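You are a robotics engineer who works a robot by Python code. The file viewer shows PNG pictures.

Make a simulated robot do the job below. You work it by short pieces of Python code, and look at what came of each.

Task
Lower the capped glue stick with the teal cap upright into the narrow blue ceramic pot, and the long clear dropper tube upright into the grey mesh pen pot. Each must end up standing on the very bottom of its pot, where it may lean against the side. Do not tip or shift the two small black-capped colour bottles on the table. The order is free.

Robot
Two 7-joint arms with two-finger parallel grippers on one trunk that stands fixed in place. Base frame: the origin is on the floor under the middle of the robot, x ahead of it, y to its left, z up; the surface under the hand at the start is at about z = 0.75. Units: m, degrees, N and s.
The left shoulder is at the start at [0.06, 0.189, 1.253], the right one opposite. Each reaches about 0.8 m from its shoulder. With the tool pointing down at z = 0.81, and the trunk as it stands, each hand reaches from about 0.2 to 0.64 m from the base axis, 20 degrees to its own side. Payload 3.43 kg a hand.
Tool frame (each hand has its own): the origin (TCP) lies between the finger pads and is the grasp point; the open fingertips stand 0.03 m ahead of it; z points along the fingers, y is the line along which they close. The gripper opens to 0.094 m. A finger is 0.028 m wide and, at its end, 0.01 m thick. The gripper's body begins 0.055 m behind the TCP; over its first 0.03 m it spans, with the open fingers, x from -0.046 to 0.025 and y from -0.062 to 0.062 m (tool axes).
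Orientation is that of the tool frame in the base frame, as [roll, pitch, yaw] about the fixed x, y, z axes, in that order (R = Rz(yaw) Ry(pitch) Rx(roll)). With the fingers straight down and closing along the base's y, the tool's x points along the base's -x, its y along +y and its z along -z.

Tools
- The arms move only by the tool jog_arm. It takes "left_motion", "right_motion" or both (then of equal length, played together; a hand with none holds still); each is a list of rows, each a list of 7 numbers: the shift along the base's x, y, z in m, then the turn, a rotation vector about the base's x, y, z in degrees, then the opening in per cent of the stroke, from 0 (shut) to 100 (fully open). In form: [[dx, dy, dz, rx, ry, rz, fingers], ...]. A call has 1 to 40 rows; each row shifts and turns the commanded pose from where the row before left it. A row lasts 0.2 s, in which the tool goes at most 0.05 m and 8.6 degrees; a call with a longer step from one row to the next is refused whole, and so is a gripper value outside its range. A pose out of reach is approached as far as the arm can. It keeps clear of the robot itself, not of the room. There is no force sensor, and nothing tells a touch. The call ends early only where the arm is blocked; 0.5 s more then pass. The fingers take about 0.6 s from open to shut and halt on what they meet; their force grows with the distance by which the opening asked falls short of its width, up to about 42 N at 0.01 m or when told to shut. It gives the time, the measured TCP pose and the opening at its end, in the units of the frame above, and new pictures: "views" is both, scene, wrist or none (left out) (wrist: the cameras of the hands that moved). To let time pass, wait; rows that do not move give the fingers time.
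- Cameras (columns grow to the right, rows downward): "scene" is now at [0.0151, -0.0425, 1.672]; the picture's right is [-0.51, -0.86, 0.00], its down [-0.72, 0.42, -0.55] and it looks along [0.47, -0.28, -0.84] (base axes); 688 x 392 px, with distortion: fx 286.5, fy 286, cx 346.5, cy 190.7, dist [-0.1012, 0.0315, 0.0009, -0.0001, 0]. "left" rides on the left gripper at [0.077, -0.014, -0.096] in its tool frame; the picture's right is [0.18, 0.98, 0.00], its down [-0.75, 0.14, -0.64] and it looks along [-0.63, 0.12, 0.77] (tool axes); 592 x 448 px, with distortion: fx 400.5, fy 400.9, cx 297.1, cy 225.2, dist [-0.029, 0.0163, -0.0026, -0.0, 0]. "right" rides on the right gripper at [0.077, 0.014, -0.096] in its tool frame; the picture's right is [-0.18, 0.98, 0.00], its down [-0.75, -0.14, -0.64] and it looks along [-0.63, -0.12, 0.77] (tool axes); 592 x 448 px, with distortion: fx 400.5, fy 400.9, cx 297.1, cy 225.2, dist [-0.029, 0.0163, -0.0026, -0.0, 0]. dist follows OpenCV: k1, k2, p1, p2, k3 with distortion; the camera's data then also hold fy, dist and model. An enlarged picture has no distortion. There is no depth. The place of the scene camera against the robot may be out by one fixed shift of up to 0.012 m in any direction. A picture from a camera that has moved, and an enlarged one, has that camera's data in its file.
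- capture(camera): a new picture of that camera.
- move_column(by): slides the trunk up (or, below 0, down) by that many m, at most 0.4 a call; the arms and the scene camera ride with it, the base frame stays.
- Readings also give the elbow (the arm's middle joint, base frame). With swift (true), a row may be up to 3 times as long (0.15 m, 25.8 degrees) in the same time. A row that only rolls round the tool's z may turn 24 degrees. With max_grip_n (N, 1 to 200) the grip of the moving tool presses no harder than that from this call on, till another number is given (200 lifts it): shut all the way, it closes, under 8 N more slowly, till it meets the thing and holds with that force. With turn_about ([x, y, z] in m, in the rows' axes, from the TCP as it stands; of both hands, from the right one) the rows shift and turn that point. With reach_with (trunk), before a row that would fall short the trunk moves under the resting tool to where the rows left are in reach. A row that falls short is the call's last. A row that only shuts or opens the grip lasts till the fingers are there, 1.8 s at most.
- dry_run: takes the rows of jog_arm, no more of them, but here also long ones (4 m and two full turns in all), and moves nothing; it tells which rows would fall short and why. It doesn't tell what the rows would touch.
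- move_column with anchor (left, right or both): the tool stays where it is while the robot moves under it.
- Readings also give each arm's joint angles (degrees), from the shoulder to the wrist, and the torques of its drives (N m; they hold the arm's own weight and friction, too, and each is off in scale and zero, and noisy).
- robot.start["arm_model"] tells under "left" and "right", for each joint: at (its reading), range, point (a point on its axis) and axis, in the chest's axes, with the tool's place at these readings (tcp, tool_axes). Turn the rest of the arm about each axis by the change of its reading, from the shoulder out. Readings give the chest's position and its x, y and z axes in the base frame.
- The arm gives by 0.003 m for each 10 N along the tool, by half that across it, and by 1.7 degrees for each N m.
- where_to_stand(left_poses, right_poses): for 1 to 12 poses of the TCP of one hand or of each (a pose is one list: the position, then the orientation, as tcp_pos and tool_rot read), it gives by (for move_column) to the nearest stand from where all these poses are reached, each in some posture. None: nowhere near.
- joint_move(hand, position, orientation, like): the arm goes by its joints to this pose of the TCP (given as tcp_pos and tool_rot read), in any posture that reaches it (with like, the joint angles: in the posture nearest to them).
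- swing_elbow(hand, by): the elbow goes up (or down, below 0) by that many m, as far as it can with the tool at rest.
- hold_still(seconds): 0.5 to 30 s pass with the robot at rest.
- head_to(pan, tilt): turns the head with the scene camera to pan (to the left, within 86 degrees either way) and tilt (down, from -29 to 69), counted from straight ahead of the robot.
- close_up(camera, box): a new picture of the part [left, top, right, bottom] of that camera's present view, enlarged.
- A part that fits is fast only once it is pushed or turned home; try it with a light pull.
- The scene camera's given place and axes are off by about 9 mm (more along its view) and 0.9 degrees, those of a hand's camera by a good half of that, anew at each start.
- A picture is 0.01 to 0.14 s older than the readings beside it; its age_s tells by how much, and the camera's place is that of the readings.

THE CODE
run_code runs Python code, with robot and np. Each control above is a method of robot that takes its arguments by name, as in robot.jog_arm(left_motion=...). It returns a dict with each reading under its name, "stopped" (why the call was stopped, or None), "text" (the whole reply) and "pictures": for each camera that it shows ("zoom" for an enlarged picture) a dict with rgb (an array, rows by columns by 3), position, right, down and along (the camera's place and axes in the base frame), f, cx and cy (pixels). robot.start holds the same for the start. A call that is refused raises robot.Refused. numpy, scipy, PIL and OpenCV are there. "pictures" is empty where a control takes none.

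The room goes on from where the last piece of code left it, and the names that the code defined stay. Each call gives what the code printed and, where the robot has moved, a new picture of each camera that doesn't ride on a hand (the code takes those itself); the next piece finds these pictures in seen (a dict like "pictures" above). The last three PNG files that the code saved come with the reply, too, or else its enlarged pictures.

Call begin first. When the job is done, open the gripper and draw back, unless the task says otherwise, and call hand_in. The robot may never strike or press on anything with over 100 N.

Request:
begin()

```text
The code runs in /workdir/runs/start0.
clock: 0.0
left_tcp_pos: [0.4356, 0.2059, 1.1712]
left_tool_rot: [-179.9, -0.1, -180.0]
left_finger_gap: 0.094
left_joint angles: [2.7, 15.5, 12.4, 103.5, 0.0, 48.5, -2.7]
left_joint torques: [0.62, -9.17, -8.17, -5.12, 0.13, 0.05, -0.05]
left_elbow: [0.2071, 0.196, 1.5279]
right_tcp_pos: [0.4808, -0.228, 1.1149]
right_tool_rot: [180.0, -0.1, 180.0]
right_finger_gap: 0.0938
right_joint angles: [5.3, 19.6, 30.7, 82.1, 0.0, 47.6, -5.3]
right_joint torques: [-0.35, -13.75, -9.84, -3.53, 0.04, 0.02, -0.11]
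right_elbow: [0.2555, -0.206, 1.4781]
trunk travel left (down, up): [-0.825, 0.165]
chest position: [0.0023, -0.0009, 1.2525]
chest axes: [[1.0, -0.0002, -0.0017], [0.0002, 1.0, 0.0001], [0.0017, -0.0001, 1.0]]
head pan, tilt: [-30.4, 56.9]
at 0 s; pictures: scene
```

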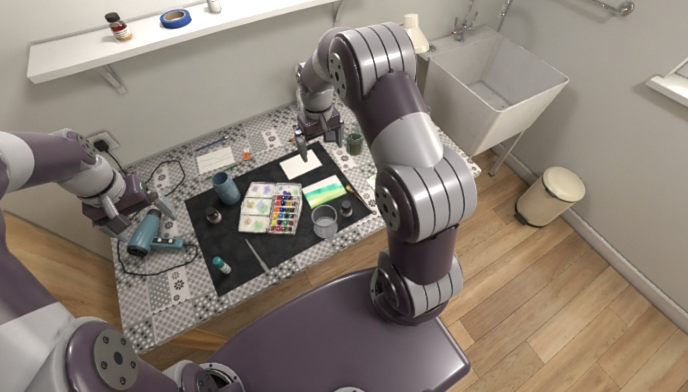

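```python
from PIL import Image
print(robot.start.keys())
print(robot.start["arm_model"])
def save(p,name):
    Image.fromarray(p['rgb']).save(name)
r=robot.close_up(camera="scene", box=[170,130,400,310])
print(r['text'])
z=r['pictures']['zoom']; print({k:v for k,v in z.items() if k!='rgb'}, z['rgb'].shape)
save(z,'a.png')
r=robot.capture(camera="left"); save(r['pictures']['left'],'l.png'); print({k:v for k,v in r['pictures']['left'].items() if k!='rgb'})
r=robot.capture(camera="right"); save(r['pictures']['right'],'r.png')
```

```text
dict_keys(['stopped', 'text', 'clock', 'left_tcp_pos', 'left_tool_rot', 'left_finger_gap', 'left_joint angles', 'left_joint torques', 'left_elbow', 'right_tcp_pos', 'right_tool_rot', 'right_finger_gap', 'right_joint angles', 'right_joint torques', 'right_elbow', 'trunk travel left (down, up)', 'chest position', 'chest axes', 'head pan, tilt', 'pictures', 'arm_model'])
{'left': {'at': [2.68, 15.54, 12.36, 103.53, 0.0, 48.52, -2.69], 'range': [[-129.0, 129.0], [-18.0, 155.0], [-26.0, 95.0], [2.0, 147.0], [-164.0, 164.0], [-115.0, 55.0], [-172.0, 172.0]], 'point': [[0.058, 0.1889, -0.0995], [0.0579, 0.1889, 0.0005], [0.1001, 0.1909, 0.1535], [0.2047, 0.1958, 0.2778], [0.2925, 0.1999, 0.2466], [0.4305, 0.2064, 0.1252], [0.4306, 0.2064, 0.0552]], 'axis': [[-0.0017, 0.0001, 1.0], [-0.0467, 0.9989, -0.0002], [-0.0467, 0.9989, -0.0002], [-0.0467, 0.9989, -0.0002], [-0.75, -0.035, 0.6605], [-0.0467, 0.9989, -0.0002], [-0.0025, 0.0, 1.0]], 'slides': [False, False, False, False, False, False, False], 'tcp': [0.431, 0.2064, -0.0798], 'tool_axes': [[-1.0, 0.0002, -0.0025], [0.0002, 1.0, 0.0], [0.0025, 0.0, -1.0]]}, 'right': {'at': [5.34, 19.6, 30.68, 82.09, 0.01, 47.6, -5.34], 'range': [[-129.0, 129.0], [-18.0, 155.0], [-26.0, 95.0], [2.0, 147.0], [-164.0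, 164.0], [-115.0, 55.0], [-172.0, 172.0]], 'point': [[0.058, -0.1887, -0.0995], [0.0579, -0.1887, 0.0005], [0.1106, -0.1937, 0.1502], [0.2542, -0.2071, 0.2252], [0.3411, -0.2152, 0.1926], [0.4766, -0.2279, 0.0689], [0.4768, -0.2279, -0.0011]], 'axis': [[0.0017, -0.0001, -1.0], [0.093, 0.9957, 0.0001], [0.093, 0.9957, 0.0001], [0.093, 0.9957, 0.0001], [0.7367, -0.0688, -0.6727], [0.0932, 0.9956, 0.0003], [0.0023, 0.0001, -1.0]], 'slides': [False, False, False, False, False, False, False], 'tcp': [0.4771, -0.2279, -0.1361], 'tool_axes': [[-1.0, 0.0, -0.0023], [0.0, 1.0, 0.0001], [0.0023, 0.0001, -1.0]]}}
2.06 times; it has an f, cx and cy of its own
{'position': array([ 0.0151, -0.0425,  1.672 ]), 'right': array([-5.060e-01, -8.625e-01,  8.000e-04]), 'down': array([-0.7231,  0.4237, -0.5455]), 'along': array([ 0.4702, -0.2766, -0.8381]), 'f': 589.1, 'cx': 478.6, 'cy': 130.3, 'age_s': 0.052} (389, 688, 3)
{'position': array([0.3604, 0.1926, 1.268 ]), 'right': array([-0.1844,  0.9829,  0.0014]), 'down': array([0.7538, 0.1405, 0.642 ]), 'along': array([ 0.6308,  0.1194, -0.7667]), 'f': 400.5, 'cx': 297.1, 'cy': 225.2, 'fy': 400.9, 'dist': array([-0.029 ,  0.0163, -0.0026, -0.    ,  0.    ]), 'model': 'radial', 'age_s': 0.028}
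at 0 s; pictures: a.png, l.png, r.png
```

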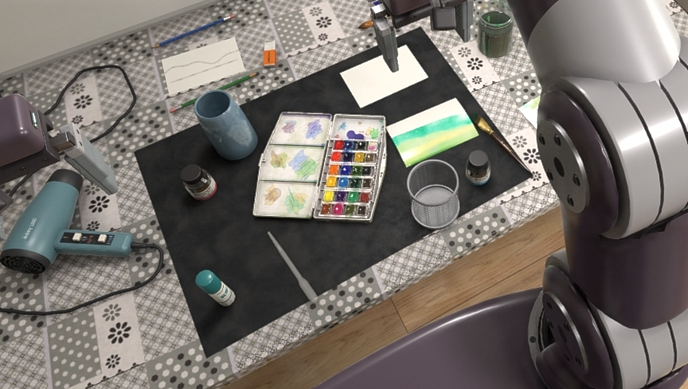

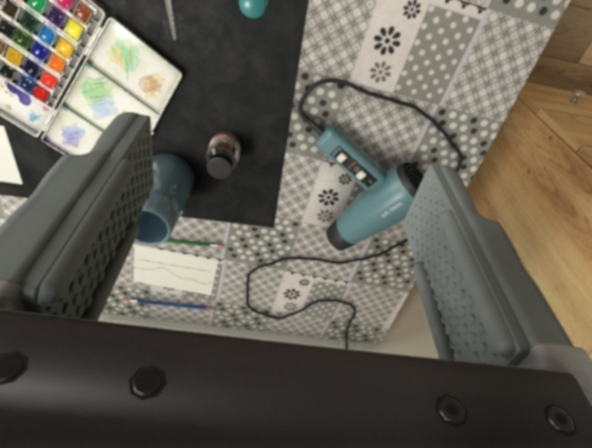

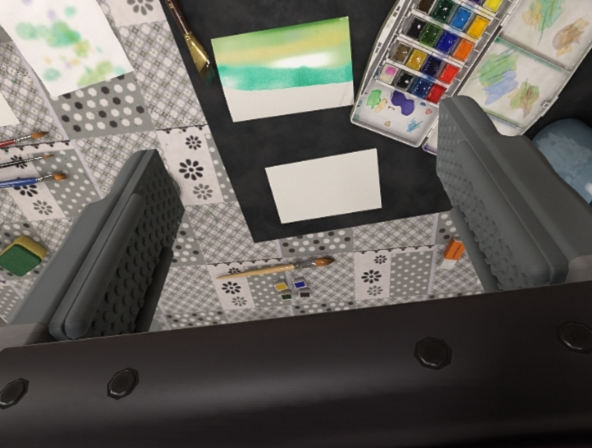

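```python
import cv2
from scipy.spatial.transform import Rotation as Rot
def ray(p,u,v):
    f=p['f']; fy=p.get('fy',f)
    if 'dist' in p and p['dist'] is not None:
        K=np.array([[f,0,p['cx']],[0,fy,p['cy']],[0,0,1.]])
        xy=cv2.undistortPointsIter(np.array([[[u,v]]],float),K,np.array(p['dist'],float),None,None,(cv2.TERM_CRITERIA_COUNT|cv2.TERM_CRITERIA_EPS,100,1e-9))[0,0]
    else:
        xy=np.array([(u-p['cx'])/f,(v-p['cy'])/fy])
    d=np.array(p['along'])+xy[0]*np.array(p['right'])+xy[1]*np.array(p['down'])
    return np.array(p['position'],float), d/np.linalg.norm(d)
def onz(p,u,v,z):
    o,d=ray(p,u,v); return o+d*(z-o[2])/d[2]
def proj(p,X):
    X=np.atleast_2d(X)-np.array(p['position'])
    c=np.stack([X@np.array(p['right']),X@np.array(p['down']),X@np.array(p['along'])],1)
    f=p['f']; fy=p.get('fy',f)
    K=np.array([[f,0,p['cx']],[0,fy,p['cy']],[0,0,1.]])
    dist=np.array(p['dist'],float) if 'dist' in p else np.zeros(5)
    return cv2.projectPoints(c,np.zeros(3),np.zeros(3),K,dist)[0][:,0]
def tri(obs):
    A=np.zeros((3,3));b=np.zeros(3)
    rs=[ray(*o) for o in obs]
    for o,d in rs:
        M=np.eye(3)-np.outer(d,d);A+=M;b+=M@o
    X=np.linalg.solve(A,b)
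    return X,[np.linalg.norm(np.cross(X-o,d)) for o,d in rs]
np.set_printoptions(precision=4,suppress=True)
z0=z
for n,(u,v) in dict(glue_base=(226,299),drop_tip=(269,233),drop_end=(315,300),blue_base=(238,145),mesh_base=(435,208),b1=(202,192),b2=(478,178)).items():
    print(n,onz(z0,u,v,0.75))
S={}
for n,box in dict(a=[200,220,290,290],b=[195,160,265,230],c=[295,185,365,250]).items():
    r=robot.close_up(camera="scene", box=box); S[n]=r['pictures']['zoom']; save(S[n],n+'.png')
```

```text
glue_base [0.4601 0.1564 0.75  ]
drop_tip [0.5328 0.0604 0.75  ]
drop_end [0.3878 0.0362 0.75  ]
blue_base [0.728  0.0508 0.75  ]
mesh_base [ 0.4328 -0.2014  0.75  ]
b1 [0.6658 0.1353 0.75  ]
b2 [ 0.4458 -0.2948  0.75  ]
at 0 s; pictures: a.png, b.png, c.png
```

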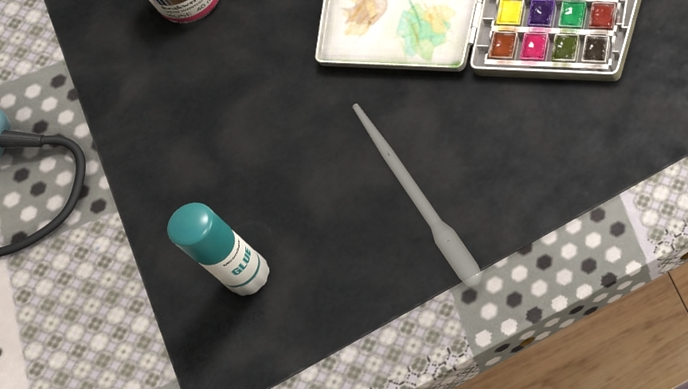

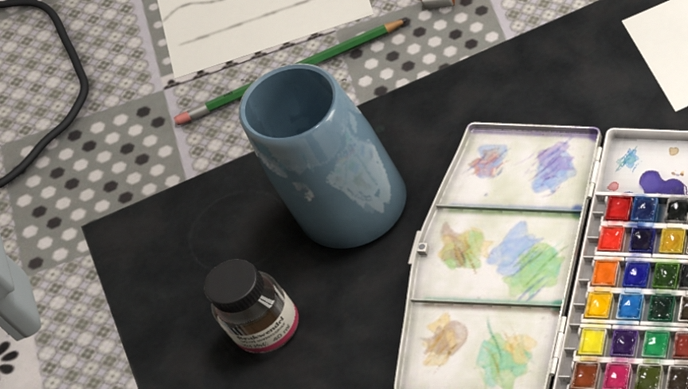

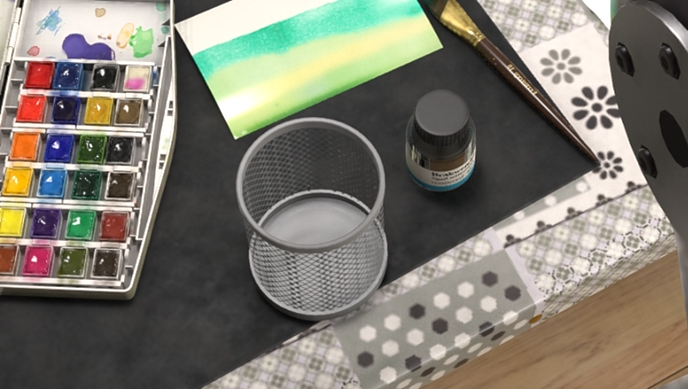

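```python
state=dict(robot.start)
def upd(r):
    for k,v in r.items():
        if k not in('pictures','text'): state[k]=v
    return r
def pose(h):
    return np.array(state[h+'_tcp_pos'],float), Rot.from_euler('xyz',state[h+'_tool_rot'],degrees=True)
cmd={h:[*pose(h),100] for h in('left','right')}
def rows_to(h,p,R=None,g=None,step=0.03,astep=6,start=None):
    p0,R0,g0=start if start else cmd[h]
    if R is None:R=R0
    if g is None:g=g0
    p=np.array(p,float)
    rv=(R*R0.inv()).as_rotvec(degrees=True)
    n=int(max(1,np.ceil(np.linalg.norm(p-p0)/step),np.ceil(np.linalg.norm(rv)/astep)))
    return [[*((p-p0)/n),*(rv/n),g] for i in range(n)],[p,R,g]
def go(h,p,R=None,g=None,step=0.03,astep=6,verbose=True,**kw):
    rows,end=rows_to(h,p,R,g,step,astep)
    rows=[[float(x) for x in r] for r in rows]
    for i in range(0,len(rows),40):
        r=upd(robot.jog_arm(**{h+'_motion':rows[i:i+40]},**kw))
        if r['stopped']: break
    pm,Rm=pose(h)
    err=np.linalg.norm(pm-end[0]); aerr=np.degrees((Rm*end[1].inv()).magnitude())
    if r['stopped'] or err>0.004:
        print('STOP/short',r['stopped'],r['text'][:600])
        cmd[h]=[pm,Rm,end[2]]
    else: cmd[h]=end
    if verbose: print(h,pm,state[h+'_tool_rot'],'gap',state[h+'_finger_gap'],'err %.4f %.2f'%(err,aerr),'t',state['clock'])
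    return r
def dry(h,p,R=None):
    rows,end=rows_to(h,p,R,None,0.04,8)
    return robot.dry_run(**{h+'_motion':[[float(x) for x in r] for r in rows]})['text']
DOWN=Rot.from_euler('xyz',[180,0,180],degrees=True)
def ori(tilt=0,yaw=0,roll=0):
    # tilt: fingers swing forward (+x), then yaw about base z; roll about the tool z first
    return Rot.from_euler('z',yaw,degrees=True)*Rot.from_euler('y',-tilt,degrees=True)*DOWN*Rot.from_euler('z',roll,degrees=True)
print(ori(30).as_matrix())
P={}
def cap(h,name):
    r=robot.capture(camera=h); p=r['pictures'][h]; p['tcp']=pose(h) if h!='scene' else None; P[name]=p; save(p,name+'.png'); return p
print(dry('left',[0.40,0.10,1.02],ori(0)))
print(dry('left',[0.55,0.08,1.02],ori(0)))
print(robot.where_to_stand(left_poses=[[0.70,0.05,0.9,180,0,180]])['text'])
for t in (10,20,30,45):
    print(t,robot.where_to_stand(left_poses=[[0.71,0.05,0.88,*ori(t,-12).as_euler('xyz',degrees=True)]])['text'])
```

```text
[[-0.866  0.     0.5  ]
 [ 0.     1.     0.   ]
 [-0.5    0.    -0.866]]
every row is in reach
every row is in reach
by: None
10 by: None
20 by: None
30 by: -0.2
45 by: -0.2
at 0 s; pictures: scene
```

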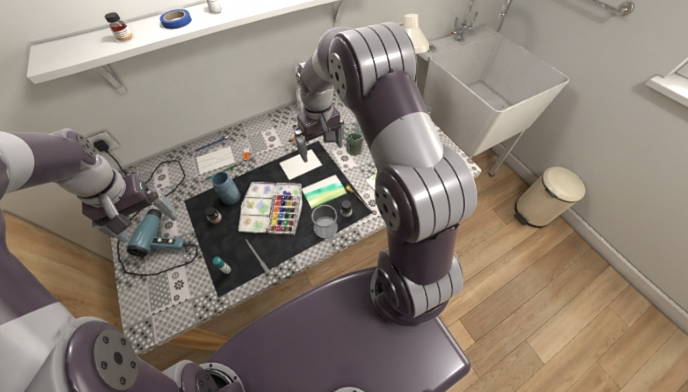

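```python
go('left',[0.40,0.12,1.0],ori(0)); cap('left','L1')
go('left',[0.53,0.10,1.02],ori(0)); cap('left','L2')
go('left',[0.52,0.22,1.02],ori(0,-30)); cap('left','L3')
```

```text
left [0.4001 0.12   0.9991] [-179.9, -0.1, -180.0] gap 0.094 err 0.0009 0.14 t 2.4
left [0.5277 0.0999 1.0198] [180.0, -0.4, -180.0] gap 0.094 err 0.0023 0.40 t 3.8
left [0.5184 0.22   1.0205] [179.9, 0.2, 150.0] gap 0.094 err 0.0017 0.22 t 5.4
at 5 s; pictures: scene, L1.png, L2.png, L3.png
```

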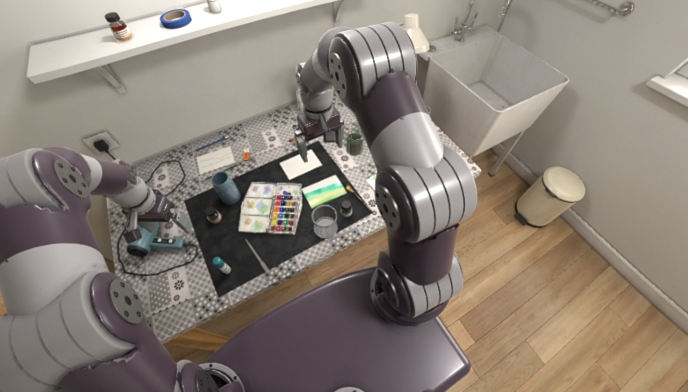

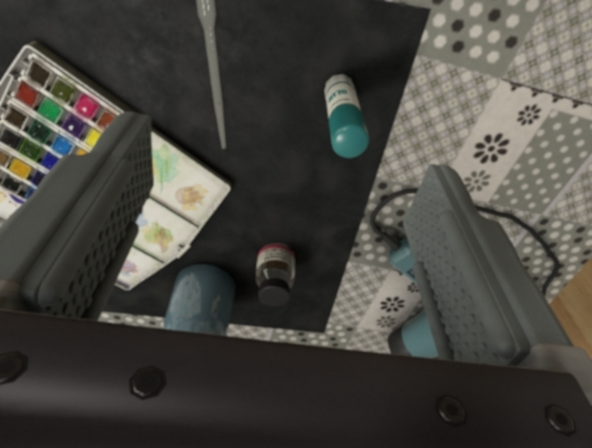

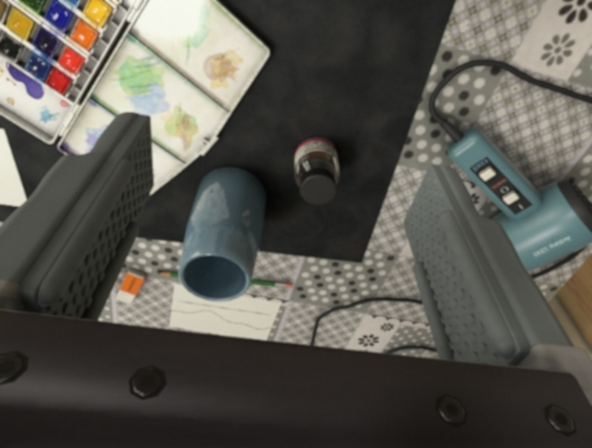

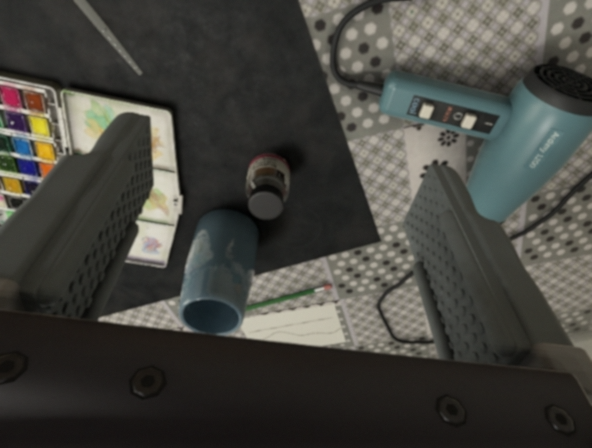

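```python
print('mat corner far',tri([(P['L1'],326,331),(P['L2'],363,262),(P['L3'],380,241)]))
print('cap b1',tri([(P['L1'],274,295),(P['L2'],317,189),(P['L3'],265,205)]))
print('rim',tri([(P['L2'],216,277),(P['L3'],212,316)]))
print('drop tip',tri([(P['L1'],224,149),(P['L3'],141,73)]))
for k,(u,v) in dict(L2=(216,277),L3=(212,316)).items(): print(ray(P[k],u,v))
def zoom(h,box,name):
    r=robot.close_up(camera=h,box=[int(b) for b in box]); p=r['pictures']['zoom']; p['tcp']=pose(h) if h!='scene' else None; P[name]=p; save(p,name+'.png'); return p
zoom('left',[120,140,380,350],'L3z')
go('left',[0.54,0.10,1.04],ori(20,0)); cap('left','L4')
go('left',[0.55,0.0,1.04],ori(5,25)); cap('left','L5')
```

```text
mat corner far (array([0.7875, 0.2322, 0.7599]), [np.float64(0.0024397829186408905), np.float64(0.0014114832386185564), np.float64(0.0015979050081399808)])
cap b1 (array([0.6512, 0.1413, 0.8191]), [np.float64(0.0005797784541013745), np.float64(0.0007780682686864719), np.float64(0.0005435474176628267)])
rim (array([0.715 , 0.0637, 0.8815]), [np.float64(0.0004911013254763273), np.float64(0.0004911013254763807)])
drop tip (array([0.5187, 0.0734, 0.7629]), [np.float64(0.0010541069083969327), np.float64(0.0010541069083969726)])
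(array([0.4536, 0.0859, 1.1177]), array([ 0.7414, -0.0628, -0.6681]))
(array([0.4465, 0.2449, 1.1171]), array([ 0.6695, -0.4524, -0.5891]))
left [0.5378 0.1007 1.0406] [179.8, 20.1, 179.9] gap 0.094 err 0.0024 0.22 t 7.1
left [ 0.5501 -0.0009  1.0394] [179.9, 5.1, -155.1] gap 0.094 err 0.0011 0.17 t 8.8
at 9 s; pictures: scene, L3z.png, L4.png, L5.png
```

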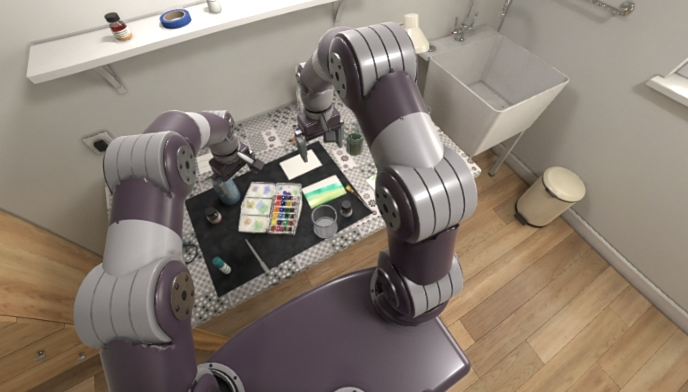

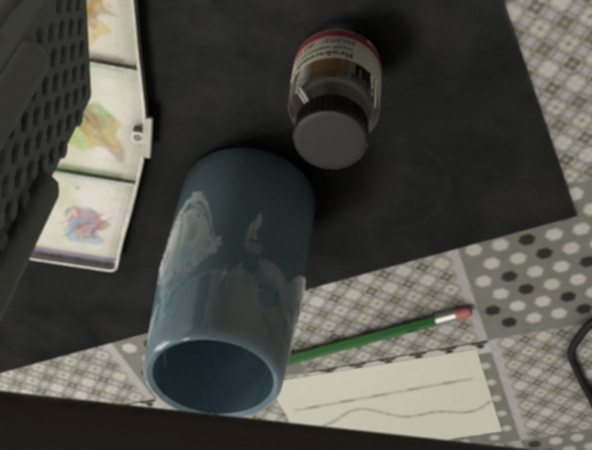

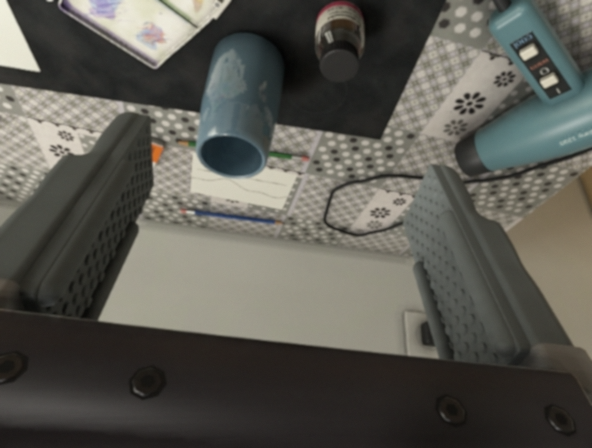

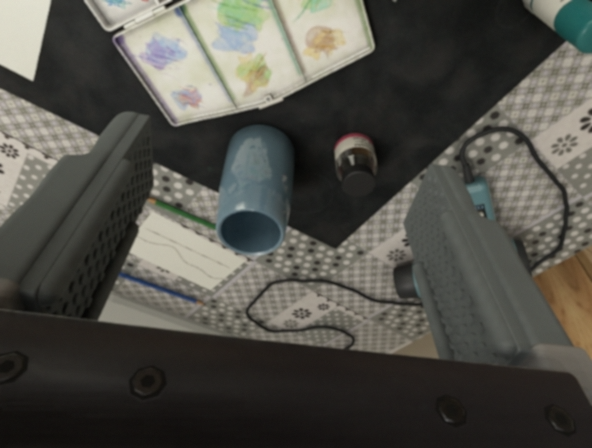

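```python
go('left',[0.50,0.10,1.02],ori(-15,10)); cap('left','L6')
go('left',[0.42,0.10,1.0],ori(-15,50)); cap('left','L7')
go('left',[0.42,0.22,0.98],ori(-15,-50)); cap('left','L8')
go('left',[0.38,0.14,0.96],ori(-10,0)); cap('left','L9')
im=np.vstack([np.hstack([P['L6']['rgb'],P['L7']['rgb']]),np.hstack([P['L8']['rgb'],P['L9']['rgb']])])
Image.fromarray(im).save('m.png')
```

```text
STOP/short None clock: 10.5
left_tcp_pos: [0.503, 0.093, 1.0209]
left_tool_rot: [179.6, -13.4, -168.7]
left_finger_gap: 0.094
left_joint angles: [-10.2, 53.6, 7.3, 76.1, 5.6, 55.6, 17.7]
left_joint torques: [0.56, -14.12, -8.84, -4.84, 0.12, 0.35, 0.0]
left_elbow: [0.3375, 0.1382, 1.3968]
left hand out of reach, approached as far as the arm can: row 5 (row 5: joint 6 at its end (1 is at the shoulder); short by 0.008 m and 2.0 degrees)
right_tcp_pos: [0.4806, -0.2282, 1.1154]
right_tool_rot: [180.0, -0.1, 180.0]
right_finger_gap: 0.0938
right_joint angles: [5.3, 19.1, 31.8, 81.5, 0.0, 47.5, -5.3]
right_joint t
left [0.503  0.093  1.0209] [179.6, -13.4, -168.7] gap 0.094 err 0.0077 2.04 t 10.5
left [0.4182 0.1013 1.0015] [179.9, -14.9, -129.8] gap 0.094 err 0.0027 0.22 t 12.3
left [0.4177 0.2209 0.981 ] [-179.7, -15.1, 129.8] gap 0.094 err 0.0027 0.33 t 16.3
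left [0.3802 0.1402 0.9592] [179.9, -10.2, -179.8] gap 0.094 err 0.0008 0.29 t 18.6
at 19 s; pictures: scene, L8.png, L9.png, m.png
```

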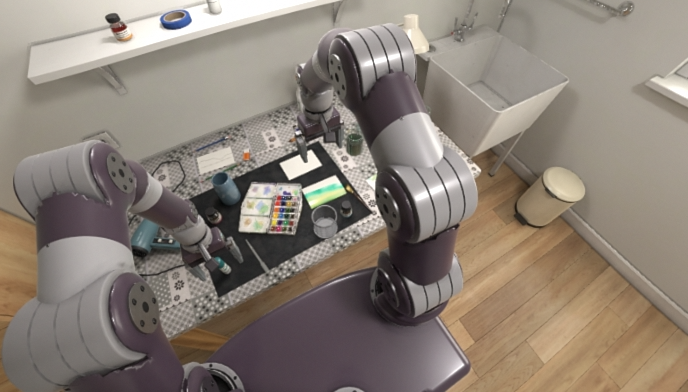

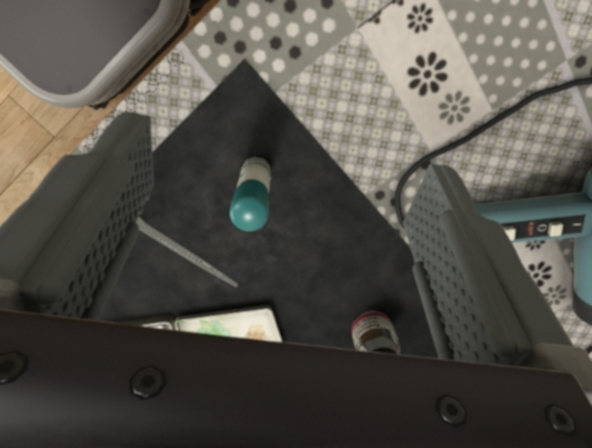

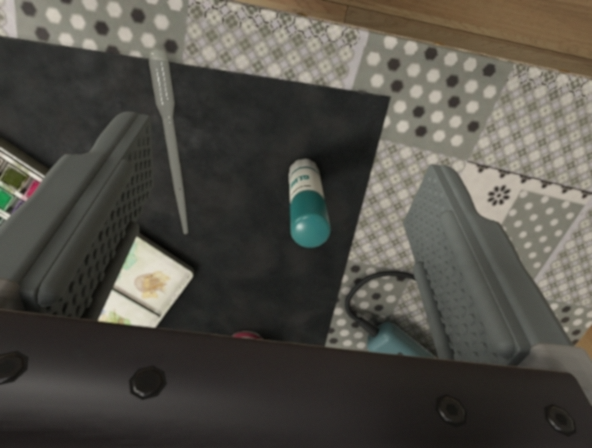

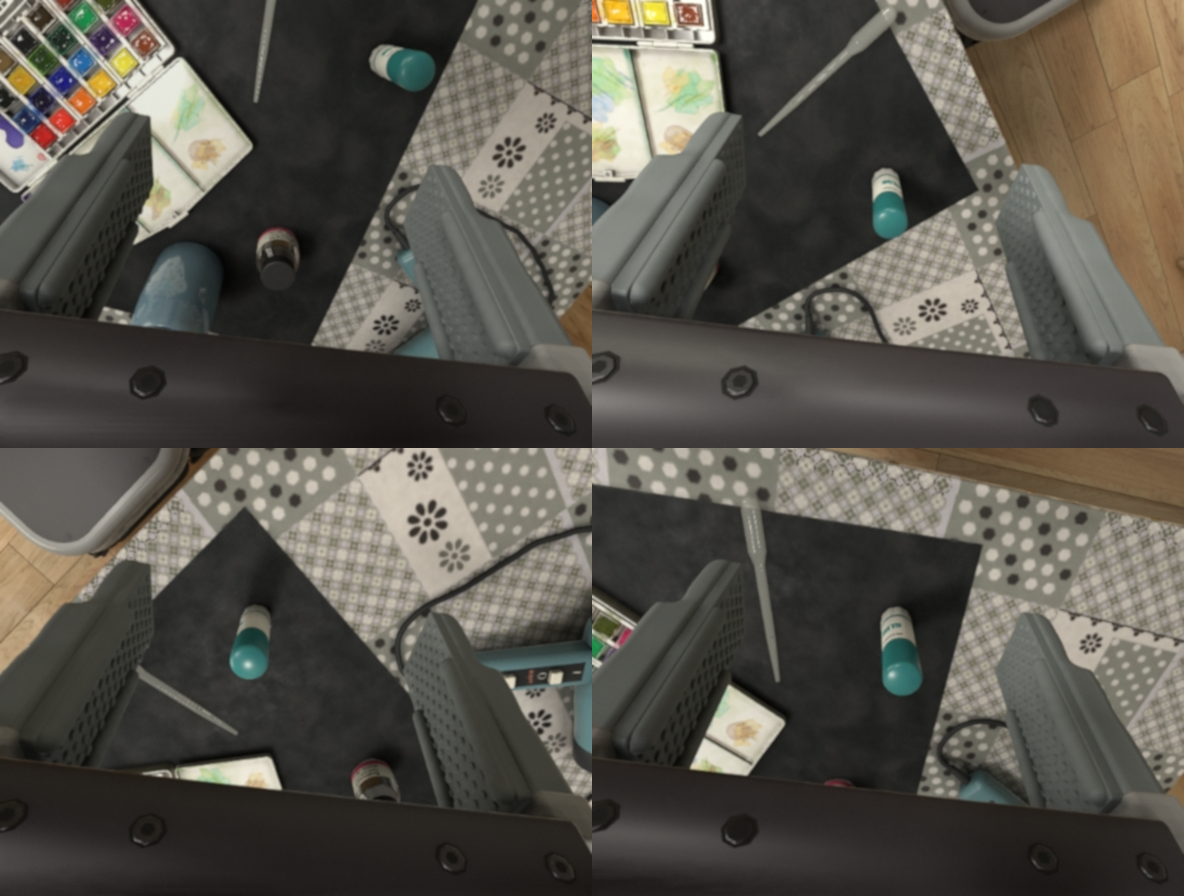

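```python
from scipy.optimize import least_squares
def camfix(p,x):
    # x: rotvec(3, rad, camera axes), shift(3, camera axes)
    Rc=np.stack([p['right'],p['down'],p['along']],1)
    U,_,Vt=np.linalg.svd(Rc); Rc=U@Vt
    q=dict(p); Rn=Rc@Rot.from_rotvec(x[:3]).as_matrix()
    q['right'],q['down'],q['along']=Rn.T
    q['position']=np.array(p['position'])+Rc@x[3:6]
    return q
maskL=np.full((448,592),255,np.uint8)
cv2.fillPoly(maskL,[np.array([(0,220),(55,148),(90,140),(112,105),(160,108),(162,200),(145,240),(112,312),(430,345),(405,270),(396,210),(425,158),(462,160),(480,205),(510,222),(592,350),(592,448),(0,448)])],0)
X0,Y0,RES=0.33,-0.45,0.0007
NX,NY=800,1300
gx,gy=np.meshgrid(X0+RES*np.arange(NX),Y0+RES*np.arange(NY),indexing='ij')
def rect(p,z,mask):
    G=np.stack([gx.ravel(),gy.ravel(),np.full(gx.size,z)],1)-p['position']
    a=G@p['along']; x=G@p['right']/a; y=G@p['down']/a
    k=p.get('dist',np.zeros(5)); r2=x*x+y*y; s=1+k[0]*r2+k[1]*r2*r2
    xd=x*s+2*k[2]*x*y+k[3]*(r2+2*x*x); yd=y*s+k[2]*(r2+2*y*y)+2*k[3]*x*y
    u=(xd*p['f']+p['cx']).reshape(NX,NY).astype(np.float32); v=(yd*p.get('fy',p['f'])+p['cy']).reshape(NX,NY).astype(np.float32)
    bad=((a<0.02)|(r2>2.5)).reshape(NX,NY); u[bad]=-10
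    g=cv2.cvtColor(p['rgb'],cv2.COLOR_RGB2GRAY)
    return cv2.remap(g,u,v,cv2.INTER_CUBIC),cv2.remap(mask,u,v,cv2.INTER_NEAREST),u,v
def matches(names,x,z,mask,W=22,Sr=14):
    Rr={n:rect(camfix(P[n],x),z,mask) for n in names}
    M=[]
    for i,a in enumerate(names):
        ga,ma,ua,va=Rr[a]
        for b in names[i+1:]:
            gb,mb,ub,vb=Rr[b]
            both=cv2.erode(ma,np.ones((2*W+3,)*2,np.uint8),borderValue=0)&cv2.erode(mb,np.ones((2*W+2*5+3,)*2,np.uint8),borderValue=0)
            both[:W+Sr+1]=0;both[-W-Sr-1:]=0;both[:,:W+Sr+1]=0;both[:,-W-Sr-1:]=0
            if both.sum()==0: continue
            pts=cv2.goodFeaturesToTrack(ga,60,0.08,25,mask=both,blockSize=15)
            if pts is None: continue
            for c,r in pts[:,0].astype(int):
                T=ga[r-W:r+W+1,c-W:c+W+1]; I=gb[r-W-Sr:r+W+Sr+1,c-W-Sr:c+W+Sr+1]
                s=cv2.matchTemplate(I,T,cv2.TM_CCOEFF_NORMED); _,mx,_,(j,k)=cv2.minMaxLoc(s)
                if mx<0.88 or j in(0,2*Sr) or k in(0,2*Sr): continue
                dj=0.5*(s[k,j-1]-s[k,j+1])/(s[k,j-1]-2*s[k,j]+s[k,j+1]); dk=0.5*(s[k-1,j]-s[k+1,j])/(s[k-1,j]-2*s[k,j]+s[k+1,j])
                cb,rb=c+j-Sr+dj,r+k-Sr+dk
                f=lambda A:float(cv2.getRectSubPix(A,(1,1),(float(cb),float(rb)))[0,0])
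                M.append((a,ua[r,c],va[r,c],b,f(ub),f(vb)))
    return M
def normxy(p,u,v):
    o,d=ray(p,u,v); Rc=np.stack([p['right'],p['down'],p['along']],1); c=np.linalg.solve(Rc,d); return c/c[2]
def fit(names,M,x0,z0):
    ia=np.array([names.index(m[0]) for m in M]); ib=np.array([names.index(m[3]) for m in M])
    ca=np.array([normxy(P[m[0]],m[1],m[2]) for m in M]); cb=np.array([normxy(P[m[3]],m[4],m[5]) for m in M])
    def res(y,full=False):
        cs=[camfix(P[n],y[:6]+y[7+6*i:13+6*i]) for i,n in enumerate(names)]
        Rs=np.array([np.stack([c['right'],c['down'],c['along']],1) for c in cs]); O=np.array([c['position'] for c in cs])
        def pt(i,c):
            d=np.einsum('nij,nj->ni',Rs[i],c); return O[i]+d*((y[6]-O[i][:,2])/d[:,2])[:,None]
        A,B=pt(ia,ca),pt(ib,cb)
        e=(A-B)[:,:2]
        if full: return e,A
        e=e/0.0004; e=e/np.sqrt(1+(e**2).sum(1,keepdims=True)/2)
        pv=y[7:].reshape(-1,6)/np.array([.0012]*3+[.0004]*3)
        return np.r_[e.ravel(),pv.ravel(),y[:3]/0.008,y[3:6]/0.004]
    s=least_squares(res,np.r_[x0,z0,np.zeros(6*len(names))],x_scale=1e-3)
    e,A=res(s.x,True); n=np.linalg.norm(e,axis=1)
    C=np.linalg.inv(s.jac.T@s.jac)
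    print('N',len(M),'med',np.median(n),'x',np.degrees(s.x[:3]),s.x[3:7],'sd',np.degrees(np.sqrt(np.diag(C))[:3]),np.sqrt(np.diag(C))[3:7])
    return s.x
namesL=['L%d'%i for i in range(1,10)]
xL=np.zeros(6); zt=0.756
for it in range(3):
    M=matches(namesL,xL,zt,maskL,Sr=14 if it==0 else 6)
    y=fit(namesL,M,xL,zt); xL=y[:6]; zt=y[6]
print(y[7:].reshape(-1,6)*np.array([57.3]*3+[1000]*3))
```

```text
N 651 med 0.0001116444122357981 x [-0.0723 -0.1647  0.1744] [ 0.0041 -0.0007  0.0008  0.7558] sd [0.0405 0.0677 0.0762] [0.0005 0.0007 0.0008 0.0013]
N 610 med 0.00010160576243723146 x [-0.0701 -0.1615  0.1745] [ 0.0041 -0.0007  0.001   0.7558] sd [0.0403 0.0672 0.0761] [0.0005 0.0007 0.0008 0.0013]
N 609 med 0.0001055515848698378 x [-0.0709 -0.1567  0.1746] [ 0.004  -0.0007  0.0009  0.7559] sd [0.0402 0.0672 0.0761] [0.0005 0.0007 0.0008 0.0013]
[[ 0.0213 -0.0048 -0.0005  0.3022  0.2674  0.1154]
 [ 0.0386  0.0007 -0.0459 -0.2349 -0.4372  0.2656]
 [ 0.0048 -0.0192 -0.0079 -0.1772 -0.3374 -0.4757]
 [-0.0608 -0.0648 -0.014  -0.0611  0.4068 -0.0187]
 [-0.0018  0.0589  0.029   0.0536 -0.095  -0.0451]
 [-0.0936  0.0327  0.0415  0.3934  0.5957 -0.068 ]
 [ 0.0068 -0.028   0.0076 -0.1734 -0.1296 -0.4011]
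 [-0.0268  0.015   0.0003  0.0623  0.1722  0.3208]
 [ 0.11    0.006  -0.0062 -0.1248 -0.4499  0.3155]]
at 19 s; pictures: none, as the robot has not moved
```

```python
PL=lambda n:camfix(P[n],xL)
zoom('left',[240,140,380,260],'G1'); zoom('left',[70,35,290,245],'D1')
print(tri([(PL('L1'),224,149),(PL('L3'),141,73),(PL('L6'),256,101),(PL('L7'),167,135),(PL('L8'),237,286),(PL('L9'),186,234)]))
print(tri([(PL('L1'),350,140),(PL('L6'),414,71),(PL('L7'),298,222),(PL('L8'),249,213),(PL('L9'),311,229)]))
print(tri([(PL('L2'),216,277),(PL('L3'),212,316),(PL('L4'),232,157),(PL('L5'),251,232)]))
```

```text
(array([0.519 , 0.076 , 0.7615]), [np.float64(0.0005144229628986497), np.float64(0.0012802581558771112), np.float64(0.0020970702605005017), np.float64(0.0004823538421614782), np.float64(0.00015449286115620832), np.float64(0.0015560198517176169)])
(array([0.4457, 0.1682, 0.85  ]), [np.float64(0.00013729647845509355), np.float64(0.0019224996155105412), np.float64(0.0004958004069187554), np.float64(0.00027278036442518683), np.float64(0.0013945391515048765)])
(array([0.7158, 0.0662, 0.8798]), [np.float64(0.0004621520639088888), np.float64(0.00026942287391403864), np.float64(0.00029090407382309226), np.float64(0.00024396527249583396)])
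at 19 s; pictures: G1.png, D1.png
```

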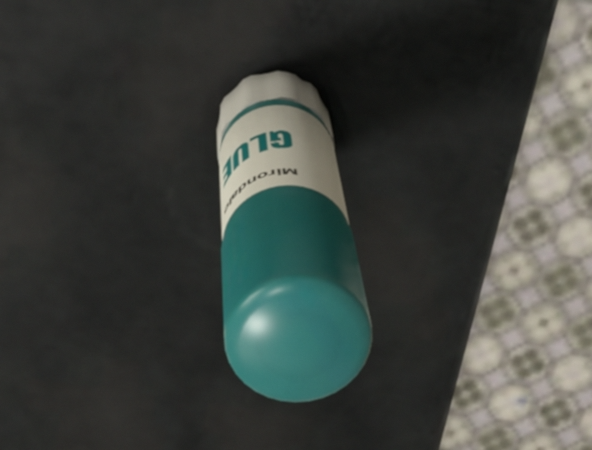

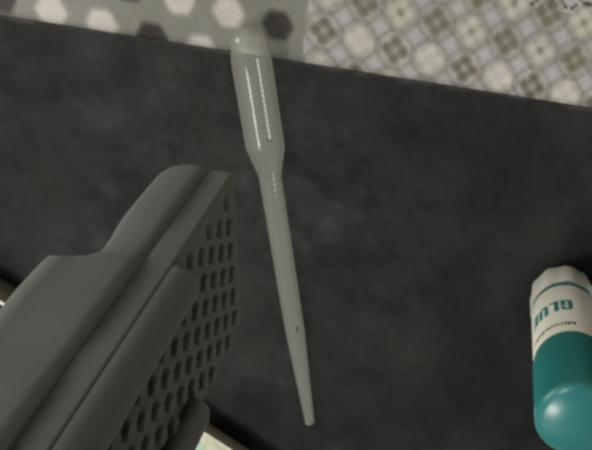

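```python
def circ(c,r,n=72,R=None):
    t=np.linspace(0,2*np.pi,n); q=np.stack([r*np.cos(t),r*np.sin(t),0*t],1)
    if R is not None:q=R.apply(q)
    return np.array(c)+q
def over(p,curves,box=None,s=2,dots=True):
    im=p['rgb']
    if box is None: box=[0,0,im.shape[1],im.shape[0]]
    im=cv2.resize(im[box[1]:box[3],box[0]:box[2]],None,fx=s,fy=s,interpolation=cv2.INTER_CUBIC).copy()
    cols=[(255,0,0),(255,255,0),(0,255,0),(255,0,255),(0,255,255)]
    for i,c in enumerate(curves):
        uv=(proj(p,c)-np.array(box[:2])+0.5)*s-0.5
        for u,v in uv:
            if abs(u)<5000 and abs(v)<5000: cv2.circle(im,(int(round(u)),int(round(v))),1,cols[i%5],-1)
    return im
def crop_at(p,X,half=60):
    u,v=proj(p,X)[0]; H,W=p['rgb'].shape[:2]
    l=int(np.clip(u-half,0,W-2*half)); t=int(np.clip(v-half,0,H-2*half)); return [l,t,l+2*half,t+2*half]
g=np.array([0.4457,0.1682]); cs=[circ([*g,0.850],0.0128,24),circ([*g,0.757],0.0125,24)]
ims=[over(PL(n),cs,crop_at(PL(n),[*g,0.81]),3) for n in ['L1','L6','L7','L8','L9']]
ims.append(cv2.resize(over(PL('G1'),cs,[75,0,525,450],1),(360,360)))
Image.fromarray(np.vstack([np.hstack(ims[:3]),np.hstack(ims[3:])])).save('m.png')
b=np.array([0.7158,0.0662]); cs=[circ([*b,0.880],0.030,24),circ([*b,0.880],0.026,24),circ([*b,0.757],0.034,24)]
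ims=[over(PL(n),cs,crop_at(PL(n),[*b,0.83],90),2) for n in ['L2','L3','L4','L5','L6']]
ims.append(cv2.resize(over(PL('L3z'),cs,[0,0,450,450],1),(360,360)))
Image.fromarray(np.vstack([np.hstack(ims[:3]),np.hstack(ims[3:])])).save('n.png')
```

```text
at 19 s; pictures: m.png, n.png
```

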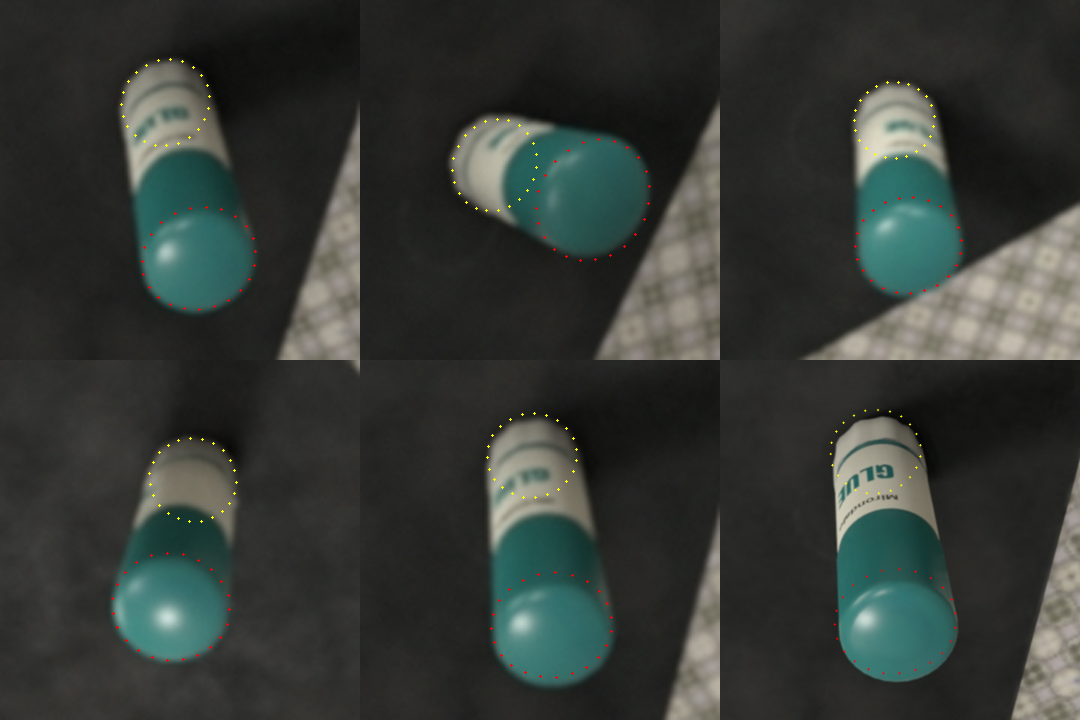

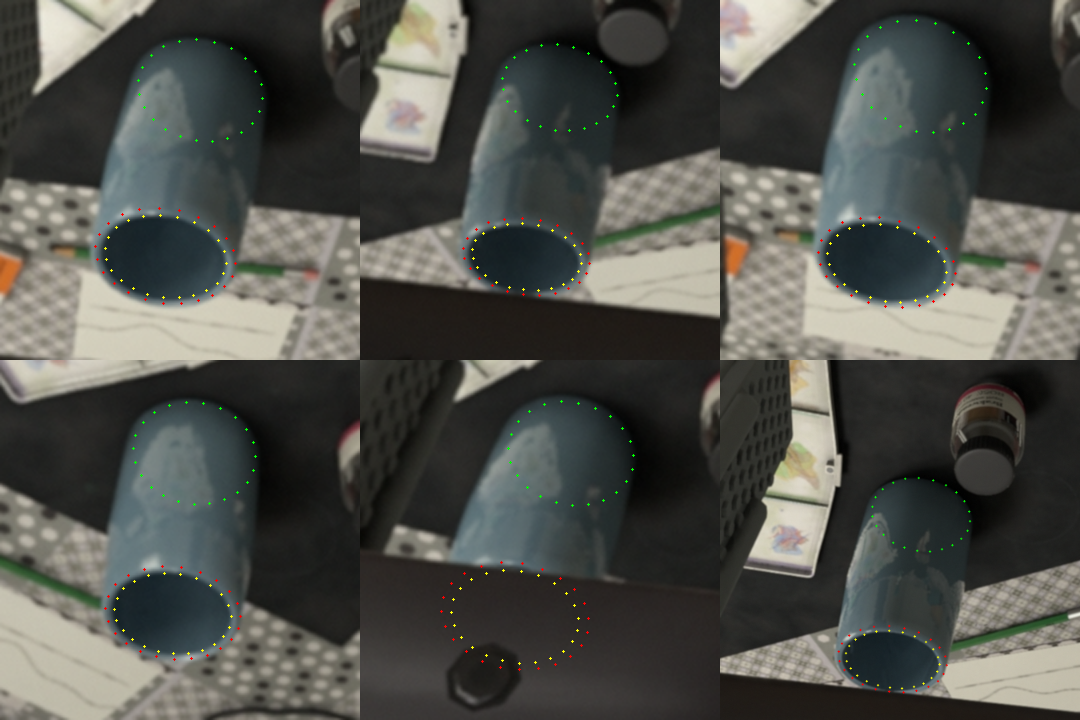

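```python
def eul(R): return [float(a) for a in R.as_euler('xyz',degrees=True)]
for t in (22,25,28,30,35,40):
    print(t,robot.where_to_stand(left_poses=[[0.706,0.068,0.905,*eul(ori(t,-10.6))]])['text'])
cmd['left']
for roll in (150,-150,165,-165):
    st=[np.array([0.5,0.12,1.05]),ori(20,0),100]
    r1,e1=rows_to('left',st[0],st[1],None,0.04,8)
    r2,e2=rows_to('left',[0.55,0.1,1.05],ori(40,-10,roll),None,0.04,8,start=e1)
    r3,e3=rows_to('left',[0.70,0.07,1.0],ori(40,-10,roll),None,0.04,8,start=e2)
    rows=r1+r2+r3
    print(roll,len(rows),robot.dry_run(left_motion=[[float(x) for x in r] for r in rows])['text'])
```

```text
22 by: None
25 by: None
28 by: -0.2
30 by: -0.1
35 by: -0.2
40 by: -0.2
150 29 left hand would fall short: row 29 (row 29: the arm can't take that pose from this posture; short by 0.01 m and 0.0 degrees; another posture of the arm reaches the last pose; with reach_with the robot looks for a place from which the rows are in reach)
-150 27 every row is in reach
165 31 left hand would fall short: row 31 (row 31: the arm can't take that pose from this posture; short by 0.011 m and 0.0 degrees; another posture of the arm reaches the last pose; with reach_with the robot looks for a place from which the rows are in reach)
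-165 29 every row is in reach
at 19 s; pictures: scene
```

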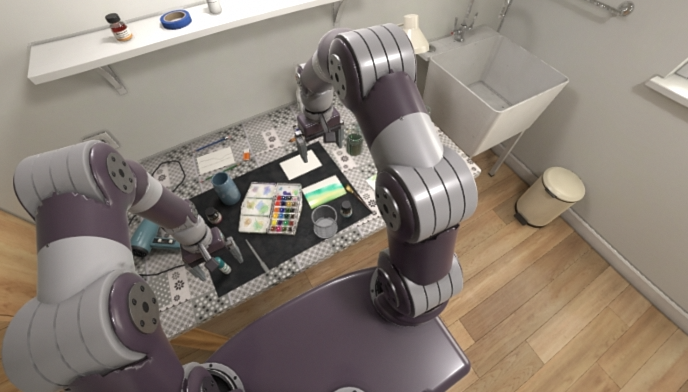

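```python
s=cap('scene','S1')
for uv in [(130,163),(200,140),(280,108)]: print(onz(s,*uv,0.756))
def onx(p,u,v,x):
    o,d=ray(p,u,v); return o+d*(x-o[0])/d[0]
xw=onz(s,200,140,0.756)[0]
b=onx(s,30,43,xw); print('shelf back',b,'front',onz(s,27,77,b[2]),onz(s,200,35,b[2]))
go('left',[0.42,0.12,1.10],ori(20,0))
go('left',[0.45,0.12,1.15],ori(45,-10,-90))
s=cap('scene','S2'); print(proj(s,pose('left')[0]))
u,v=proj(s,pose('left')[0])[0]
zoom('scene',[u-58,v-33,u+58,v+33],'F1');
```

```text
[1.1269 0.3886 0.756 ]
[1.0944 0.0817 0.756 ]
[ 1.0999 -0.3102  0.756 ]
shelf back [1.0944 0.336  1.2881] front [0.912  0.3334 1.2881] [ 0.8665 -0.0831  1.2881]
left [0.421  0.1225 1.0992] [-179.9, 19.9, -179.9] gap 0.094 err 0.0028 0.15 t 20.0
left [0.4481 0.1204 1.1507] [-134.7, 0.1, -100.2] gap 0.094 err 0.0021 0.37 t 24.2
[[179.9713 210.4686]]
at 24 s; pictures: scene, S1.png, S2.png, F1.png
```

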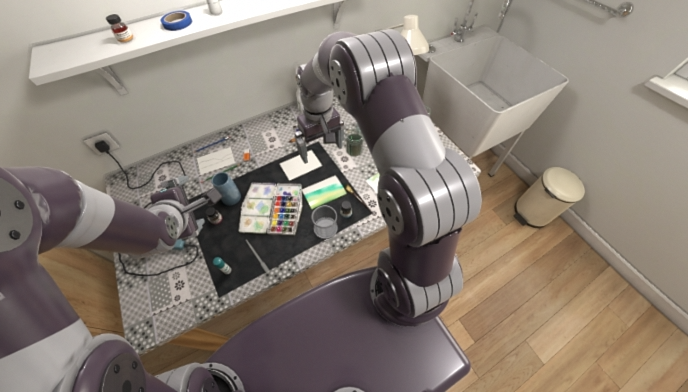

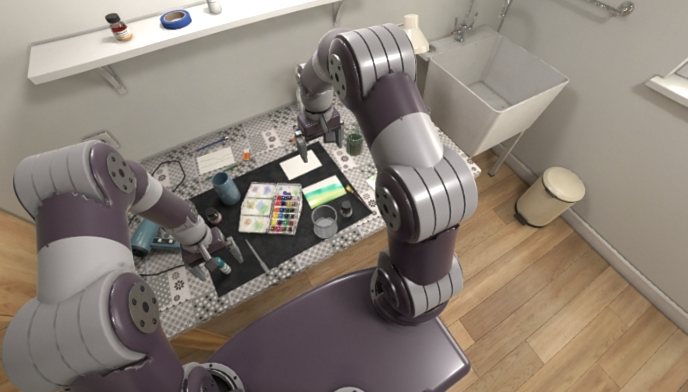

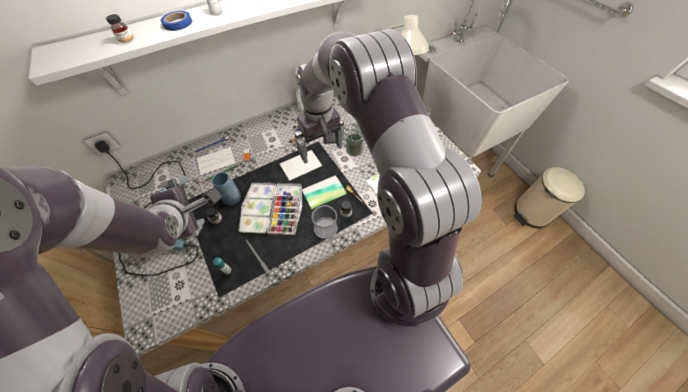

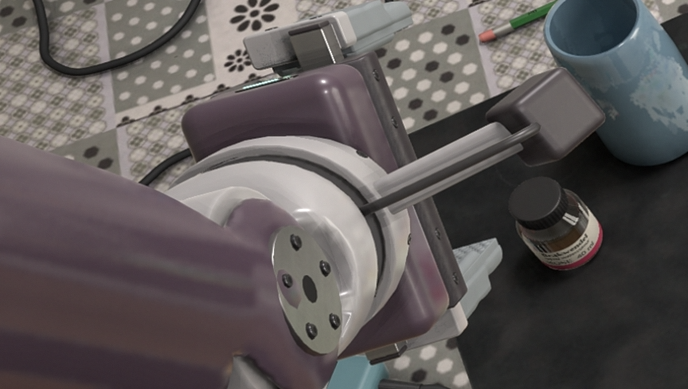

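```python
go('left',[0.55,0.10,1.08],ori(42,-10,-165))
go('left',[0.70,0.07,1.0],ori(42,-10,-165))
p=cap('left','L10'); print(PL('L10')['position'],PL('L10')['along']); print(state['left_joint angles'],state['chest position'])
u,v=proj(PL('L10'),[0.716,0.066,0.88])[0]
zoom('left',[u-90,v-68,u+90,v+68],'B1');
```

```text
left [0.5477 0.1004 1.0796] [-167.1, -40.1, -29.8] gap 0.094 err 0.0024 0.26 t 27.2
left [0.6976 0.0704 0.9988] [-167.0, -40.2, -29.9] gap 0.094 err 0.0027 0.19 t 29.0
[0.6923 0.0621 1.1221] [ 0.0436  0.0449 -0.998 ]
[-10.6, 67.2, 4.1, 68.5, 8.7, -1.8, 156.7] [0.0019, -0.0008, 1.258]
at 29 s; pictures: scene, L10.png, B1.png
```

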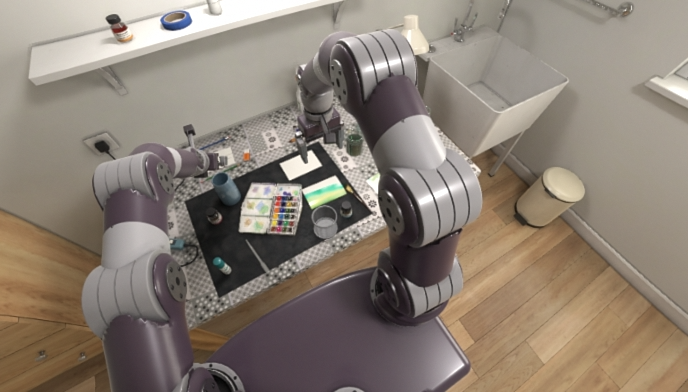

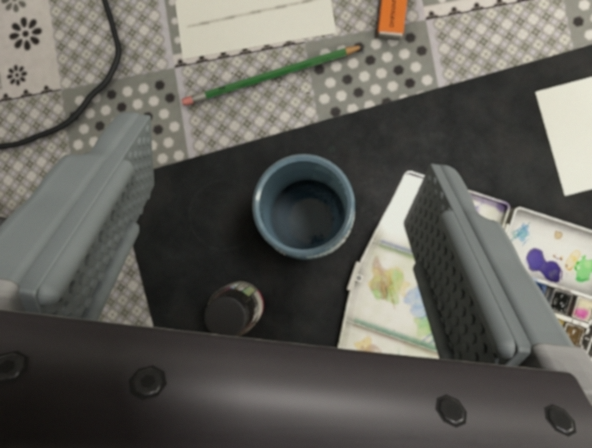

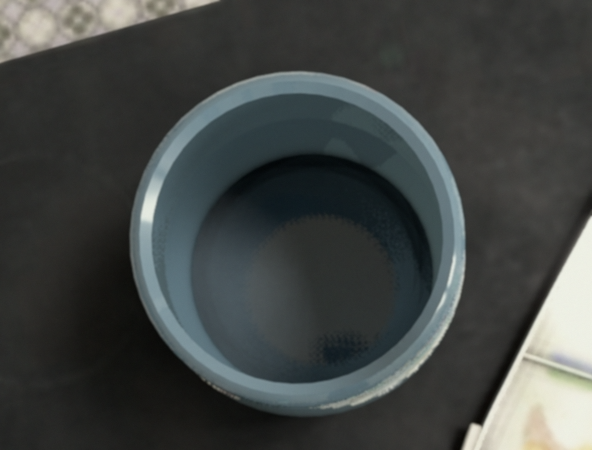

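```python
def zoom_at(h,X,half,name,x):
    p=cap(h,name+'f'); u,v=proj(camfix(p,x),X)[0]
    return zoom(h,[max(0,u-half),max(0,v-half*0.757),min(592,u+half),min(448,v+half*0.757)],name)
go('left',[0.71,0.10,0.97],ori(42,-10,-165))
zoom_at('left',[0.716,0.066,0.88],90,'B2',xL)
go('left',[0.71,0.045,0.97],ori(42,-10,-165))
zoom_at('left',[0.716,0.066,0.88],90,'B3',xL)
b=np.array([0.7158,0.0662]); cs=[circ([*b,0.880],0.030,36),circ([*b,0.880],0.026,36),circ([*b,0.762],0.029,36),circ([*b,0.762],0.016,36)]
ims=[]
for n in ['B1','B2','B3']:
    q=PL(n); q['rgb']=(255*(q['rgb']/255.)**0.7).astype(np.uint8)
    im=over(q,cs,None,1); ims.append(cv2.copyMakeBorder(im,0,460-im.shape[0],0,0,0))
Image.fromarray(np.hstack(ims)).save('m.png')
```

```text
left [0.7071 0.0992 0.9714] [-167.0, -40.1, -29.8] gap 0.094 err 0.0033 0.19 t 30.2
STOP/short None clock: 31.9
left_tcp_pos: [0.7083, 0.0429, 0.9666]
left_tool_rot: [-166.8, -40.3, -30.0]
left_finger_gap: 0.094
left_joint angles: [-13.3, 82.8, -11.1, 66.9, 69.9, -2.3, 97.5]
left_joint torques: [1.15, -18.4, -11.53, -6.54, 0.03, -0.33, 0.02]
left_elbow: [0.3747, 0.1147, 1.3014]
right_tcp_pos: [0.4795, -0.2294, 1.114]
right_tool_rot: [180.0, -0.2, 180.0]
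right_finger_gap: 0.0938
right_joint angles: [5.3, 14.6, 43.5, 73.0, 0.0, 48.9, -5.3]
right_joint torques: [-0.31, -13.56, -10.32, -3.92, 0.12, -0.02, -0.12]
right_elbow: [0.254, -0.2096, 1.4727]
left joints allow a turn about the tool's z of
left [0.7083 0.0429 0.9666] [-166.8, -40.3, -30.0] gap 0.094 err 0.0043 0.14 t 31.9
at 32 s; pictures: scene, B3f.png, B3.png, m.png
```

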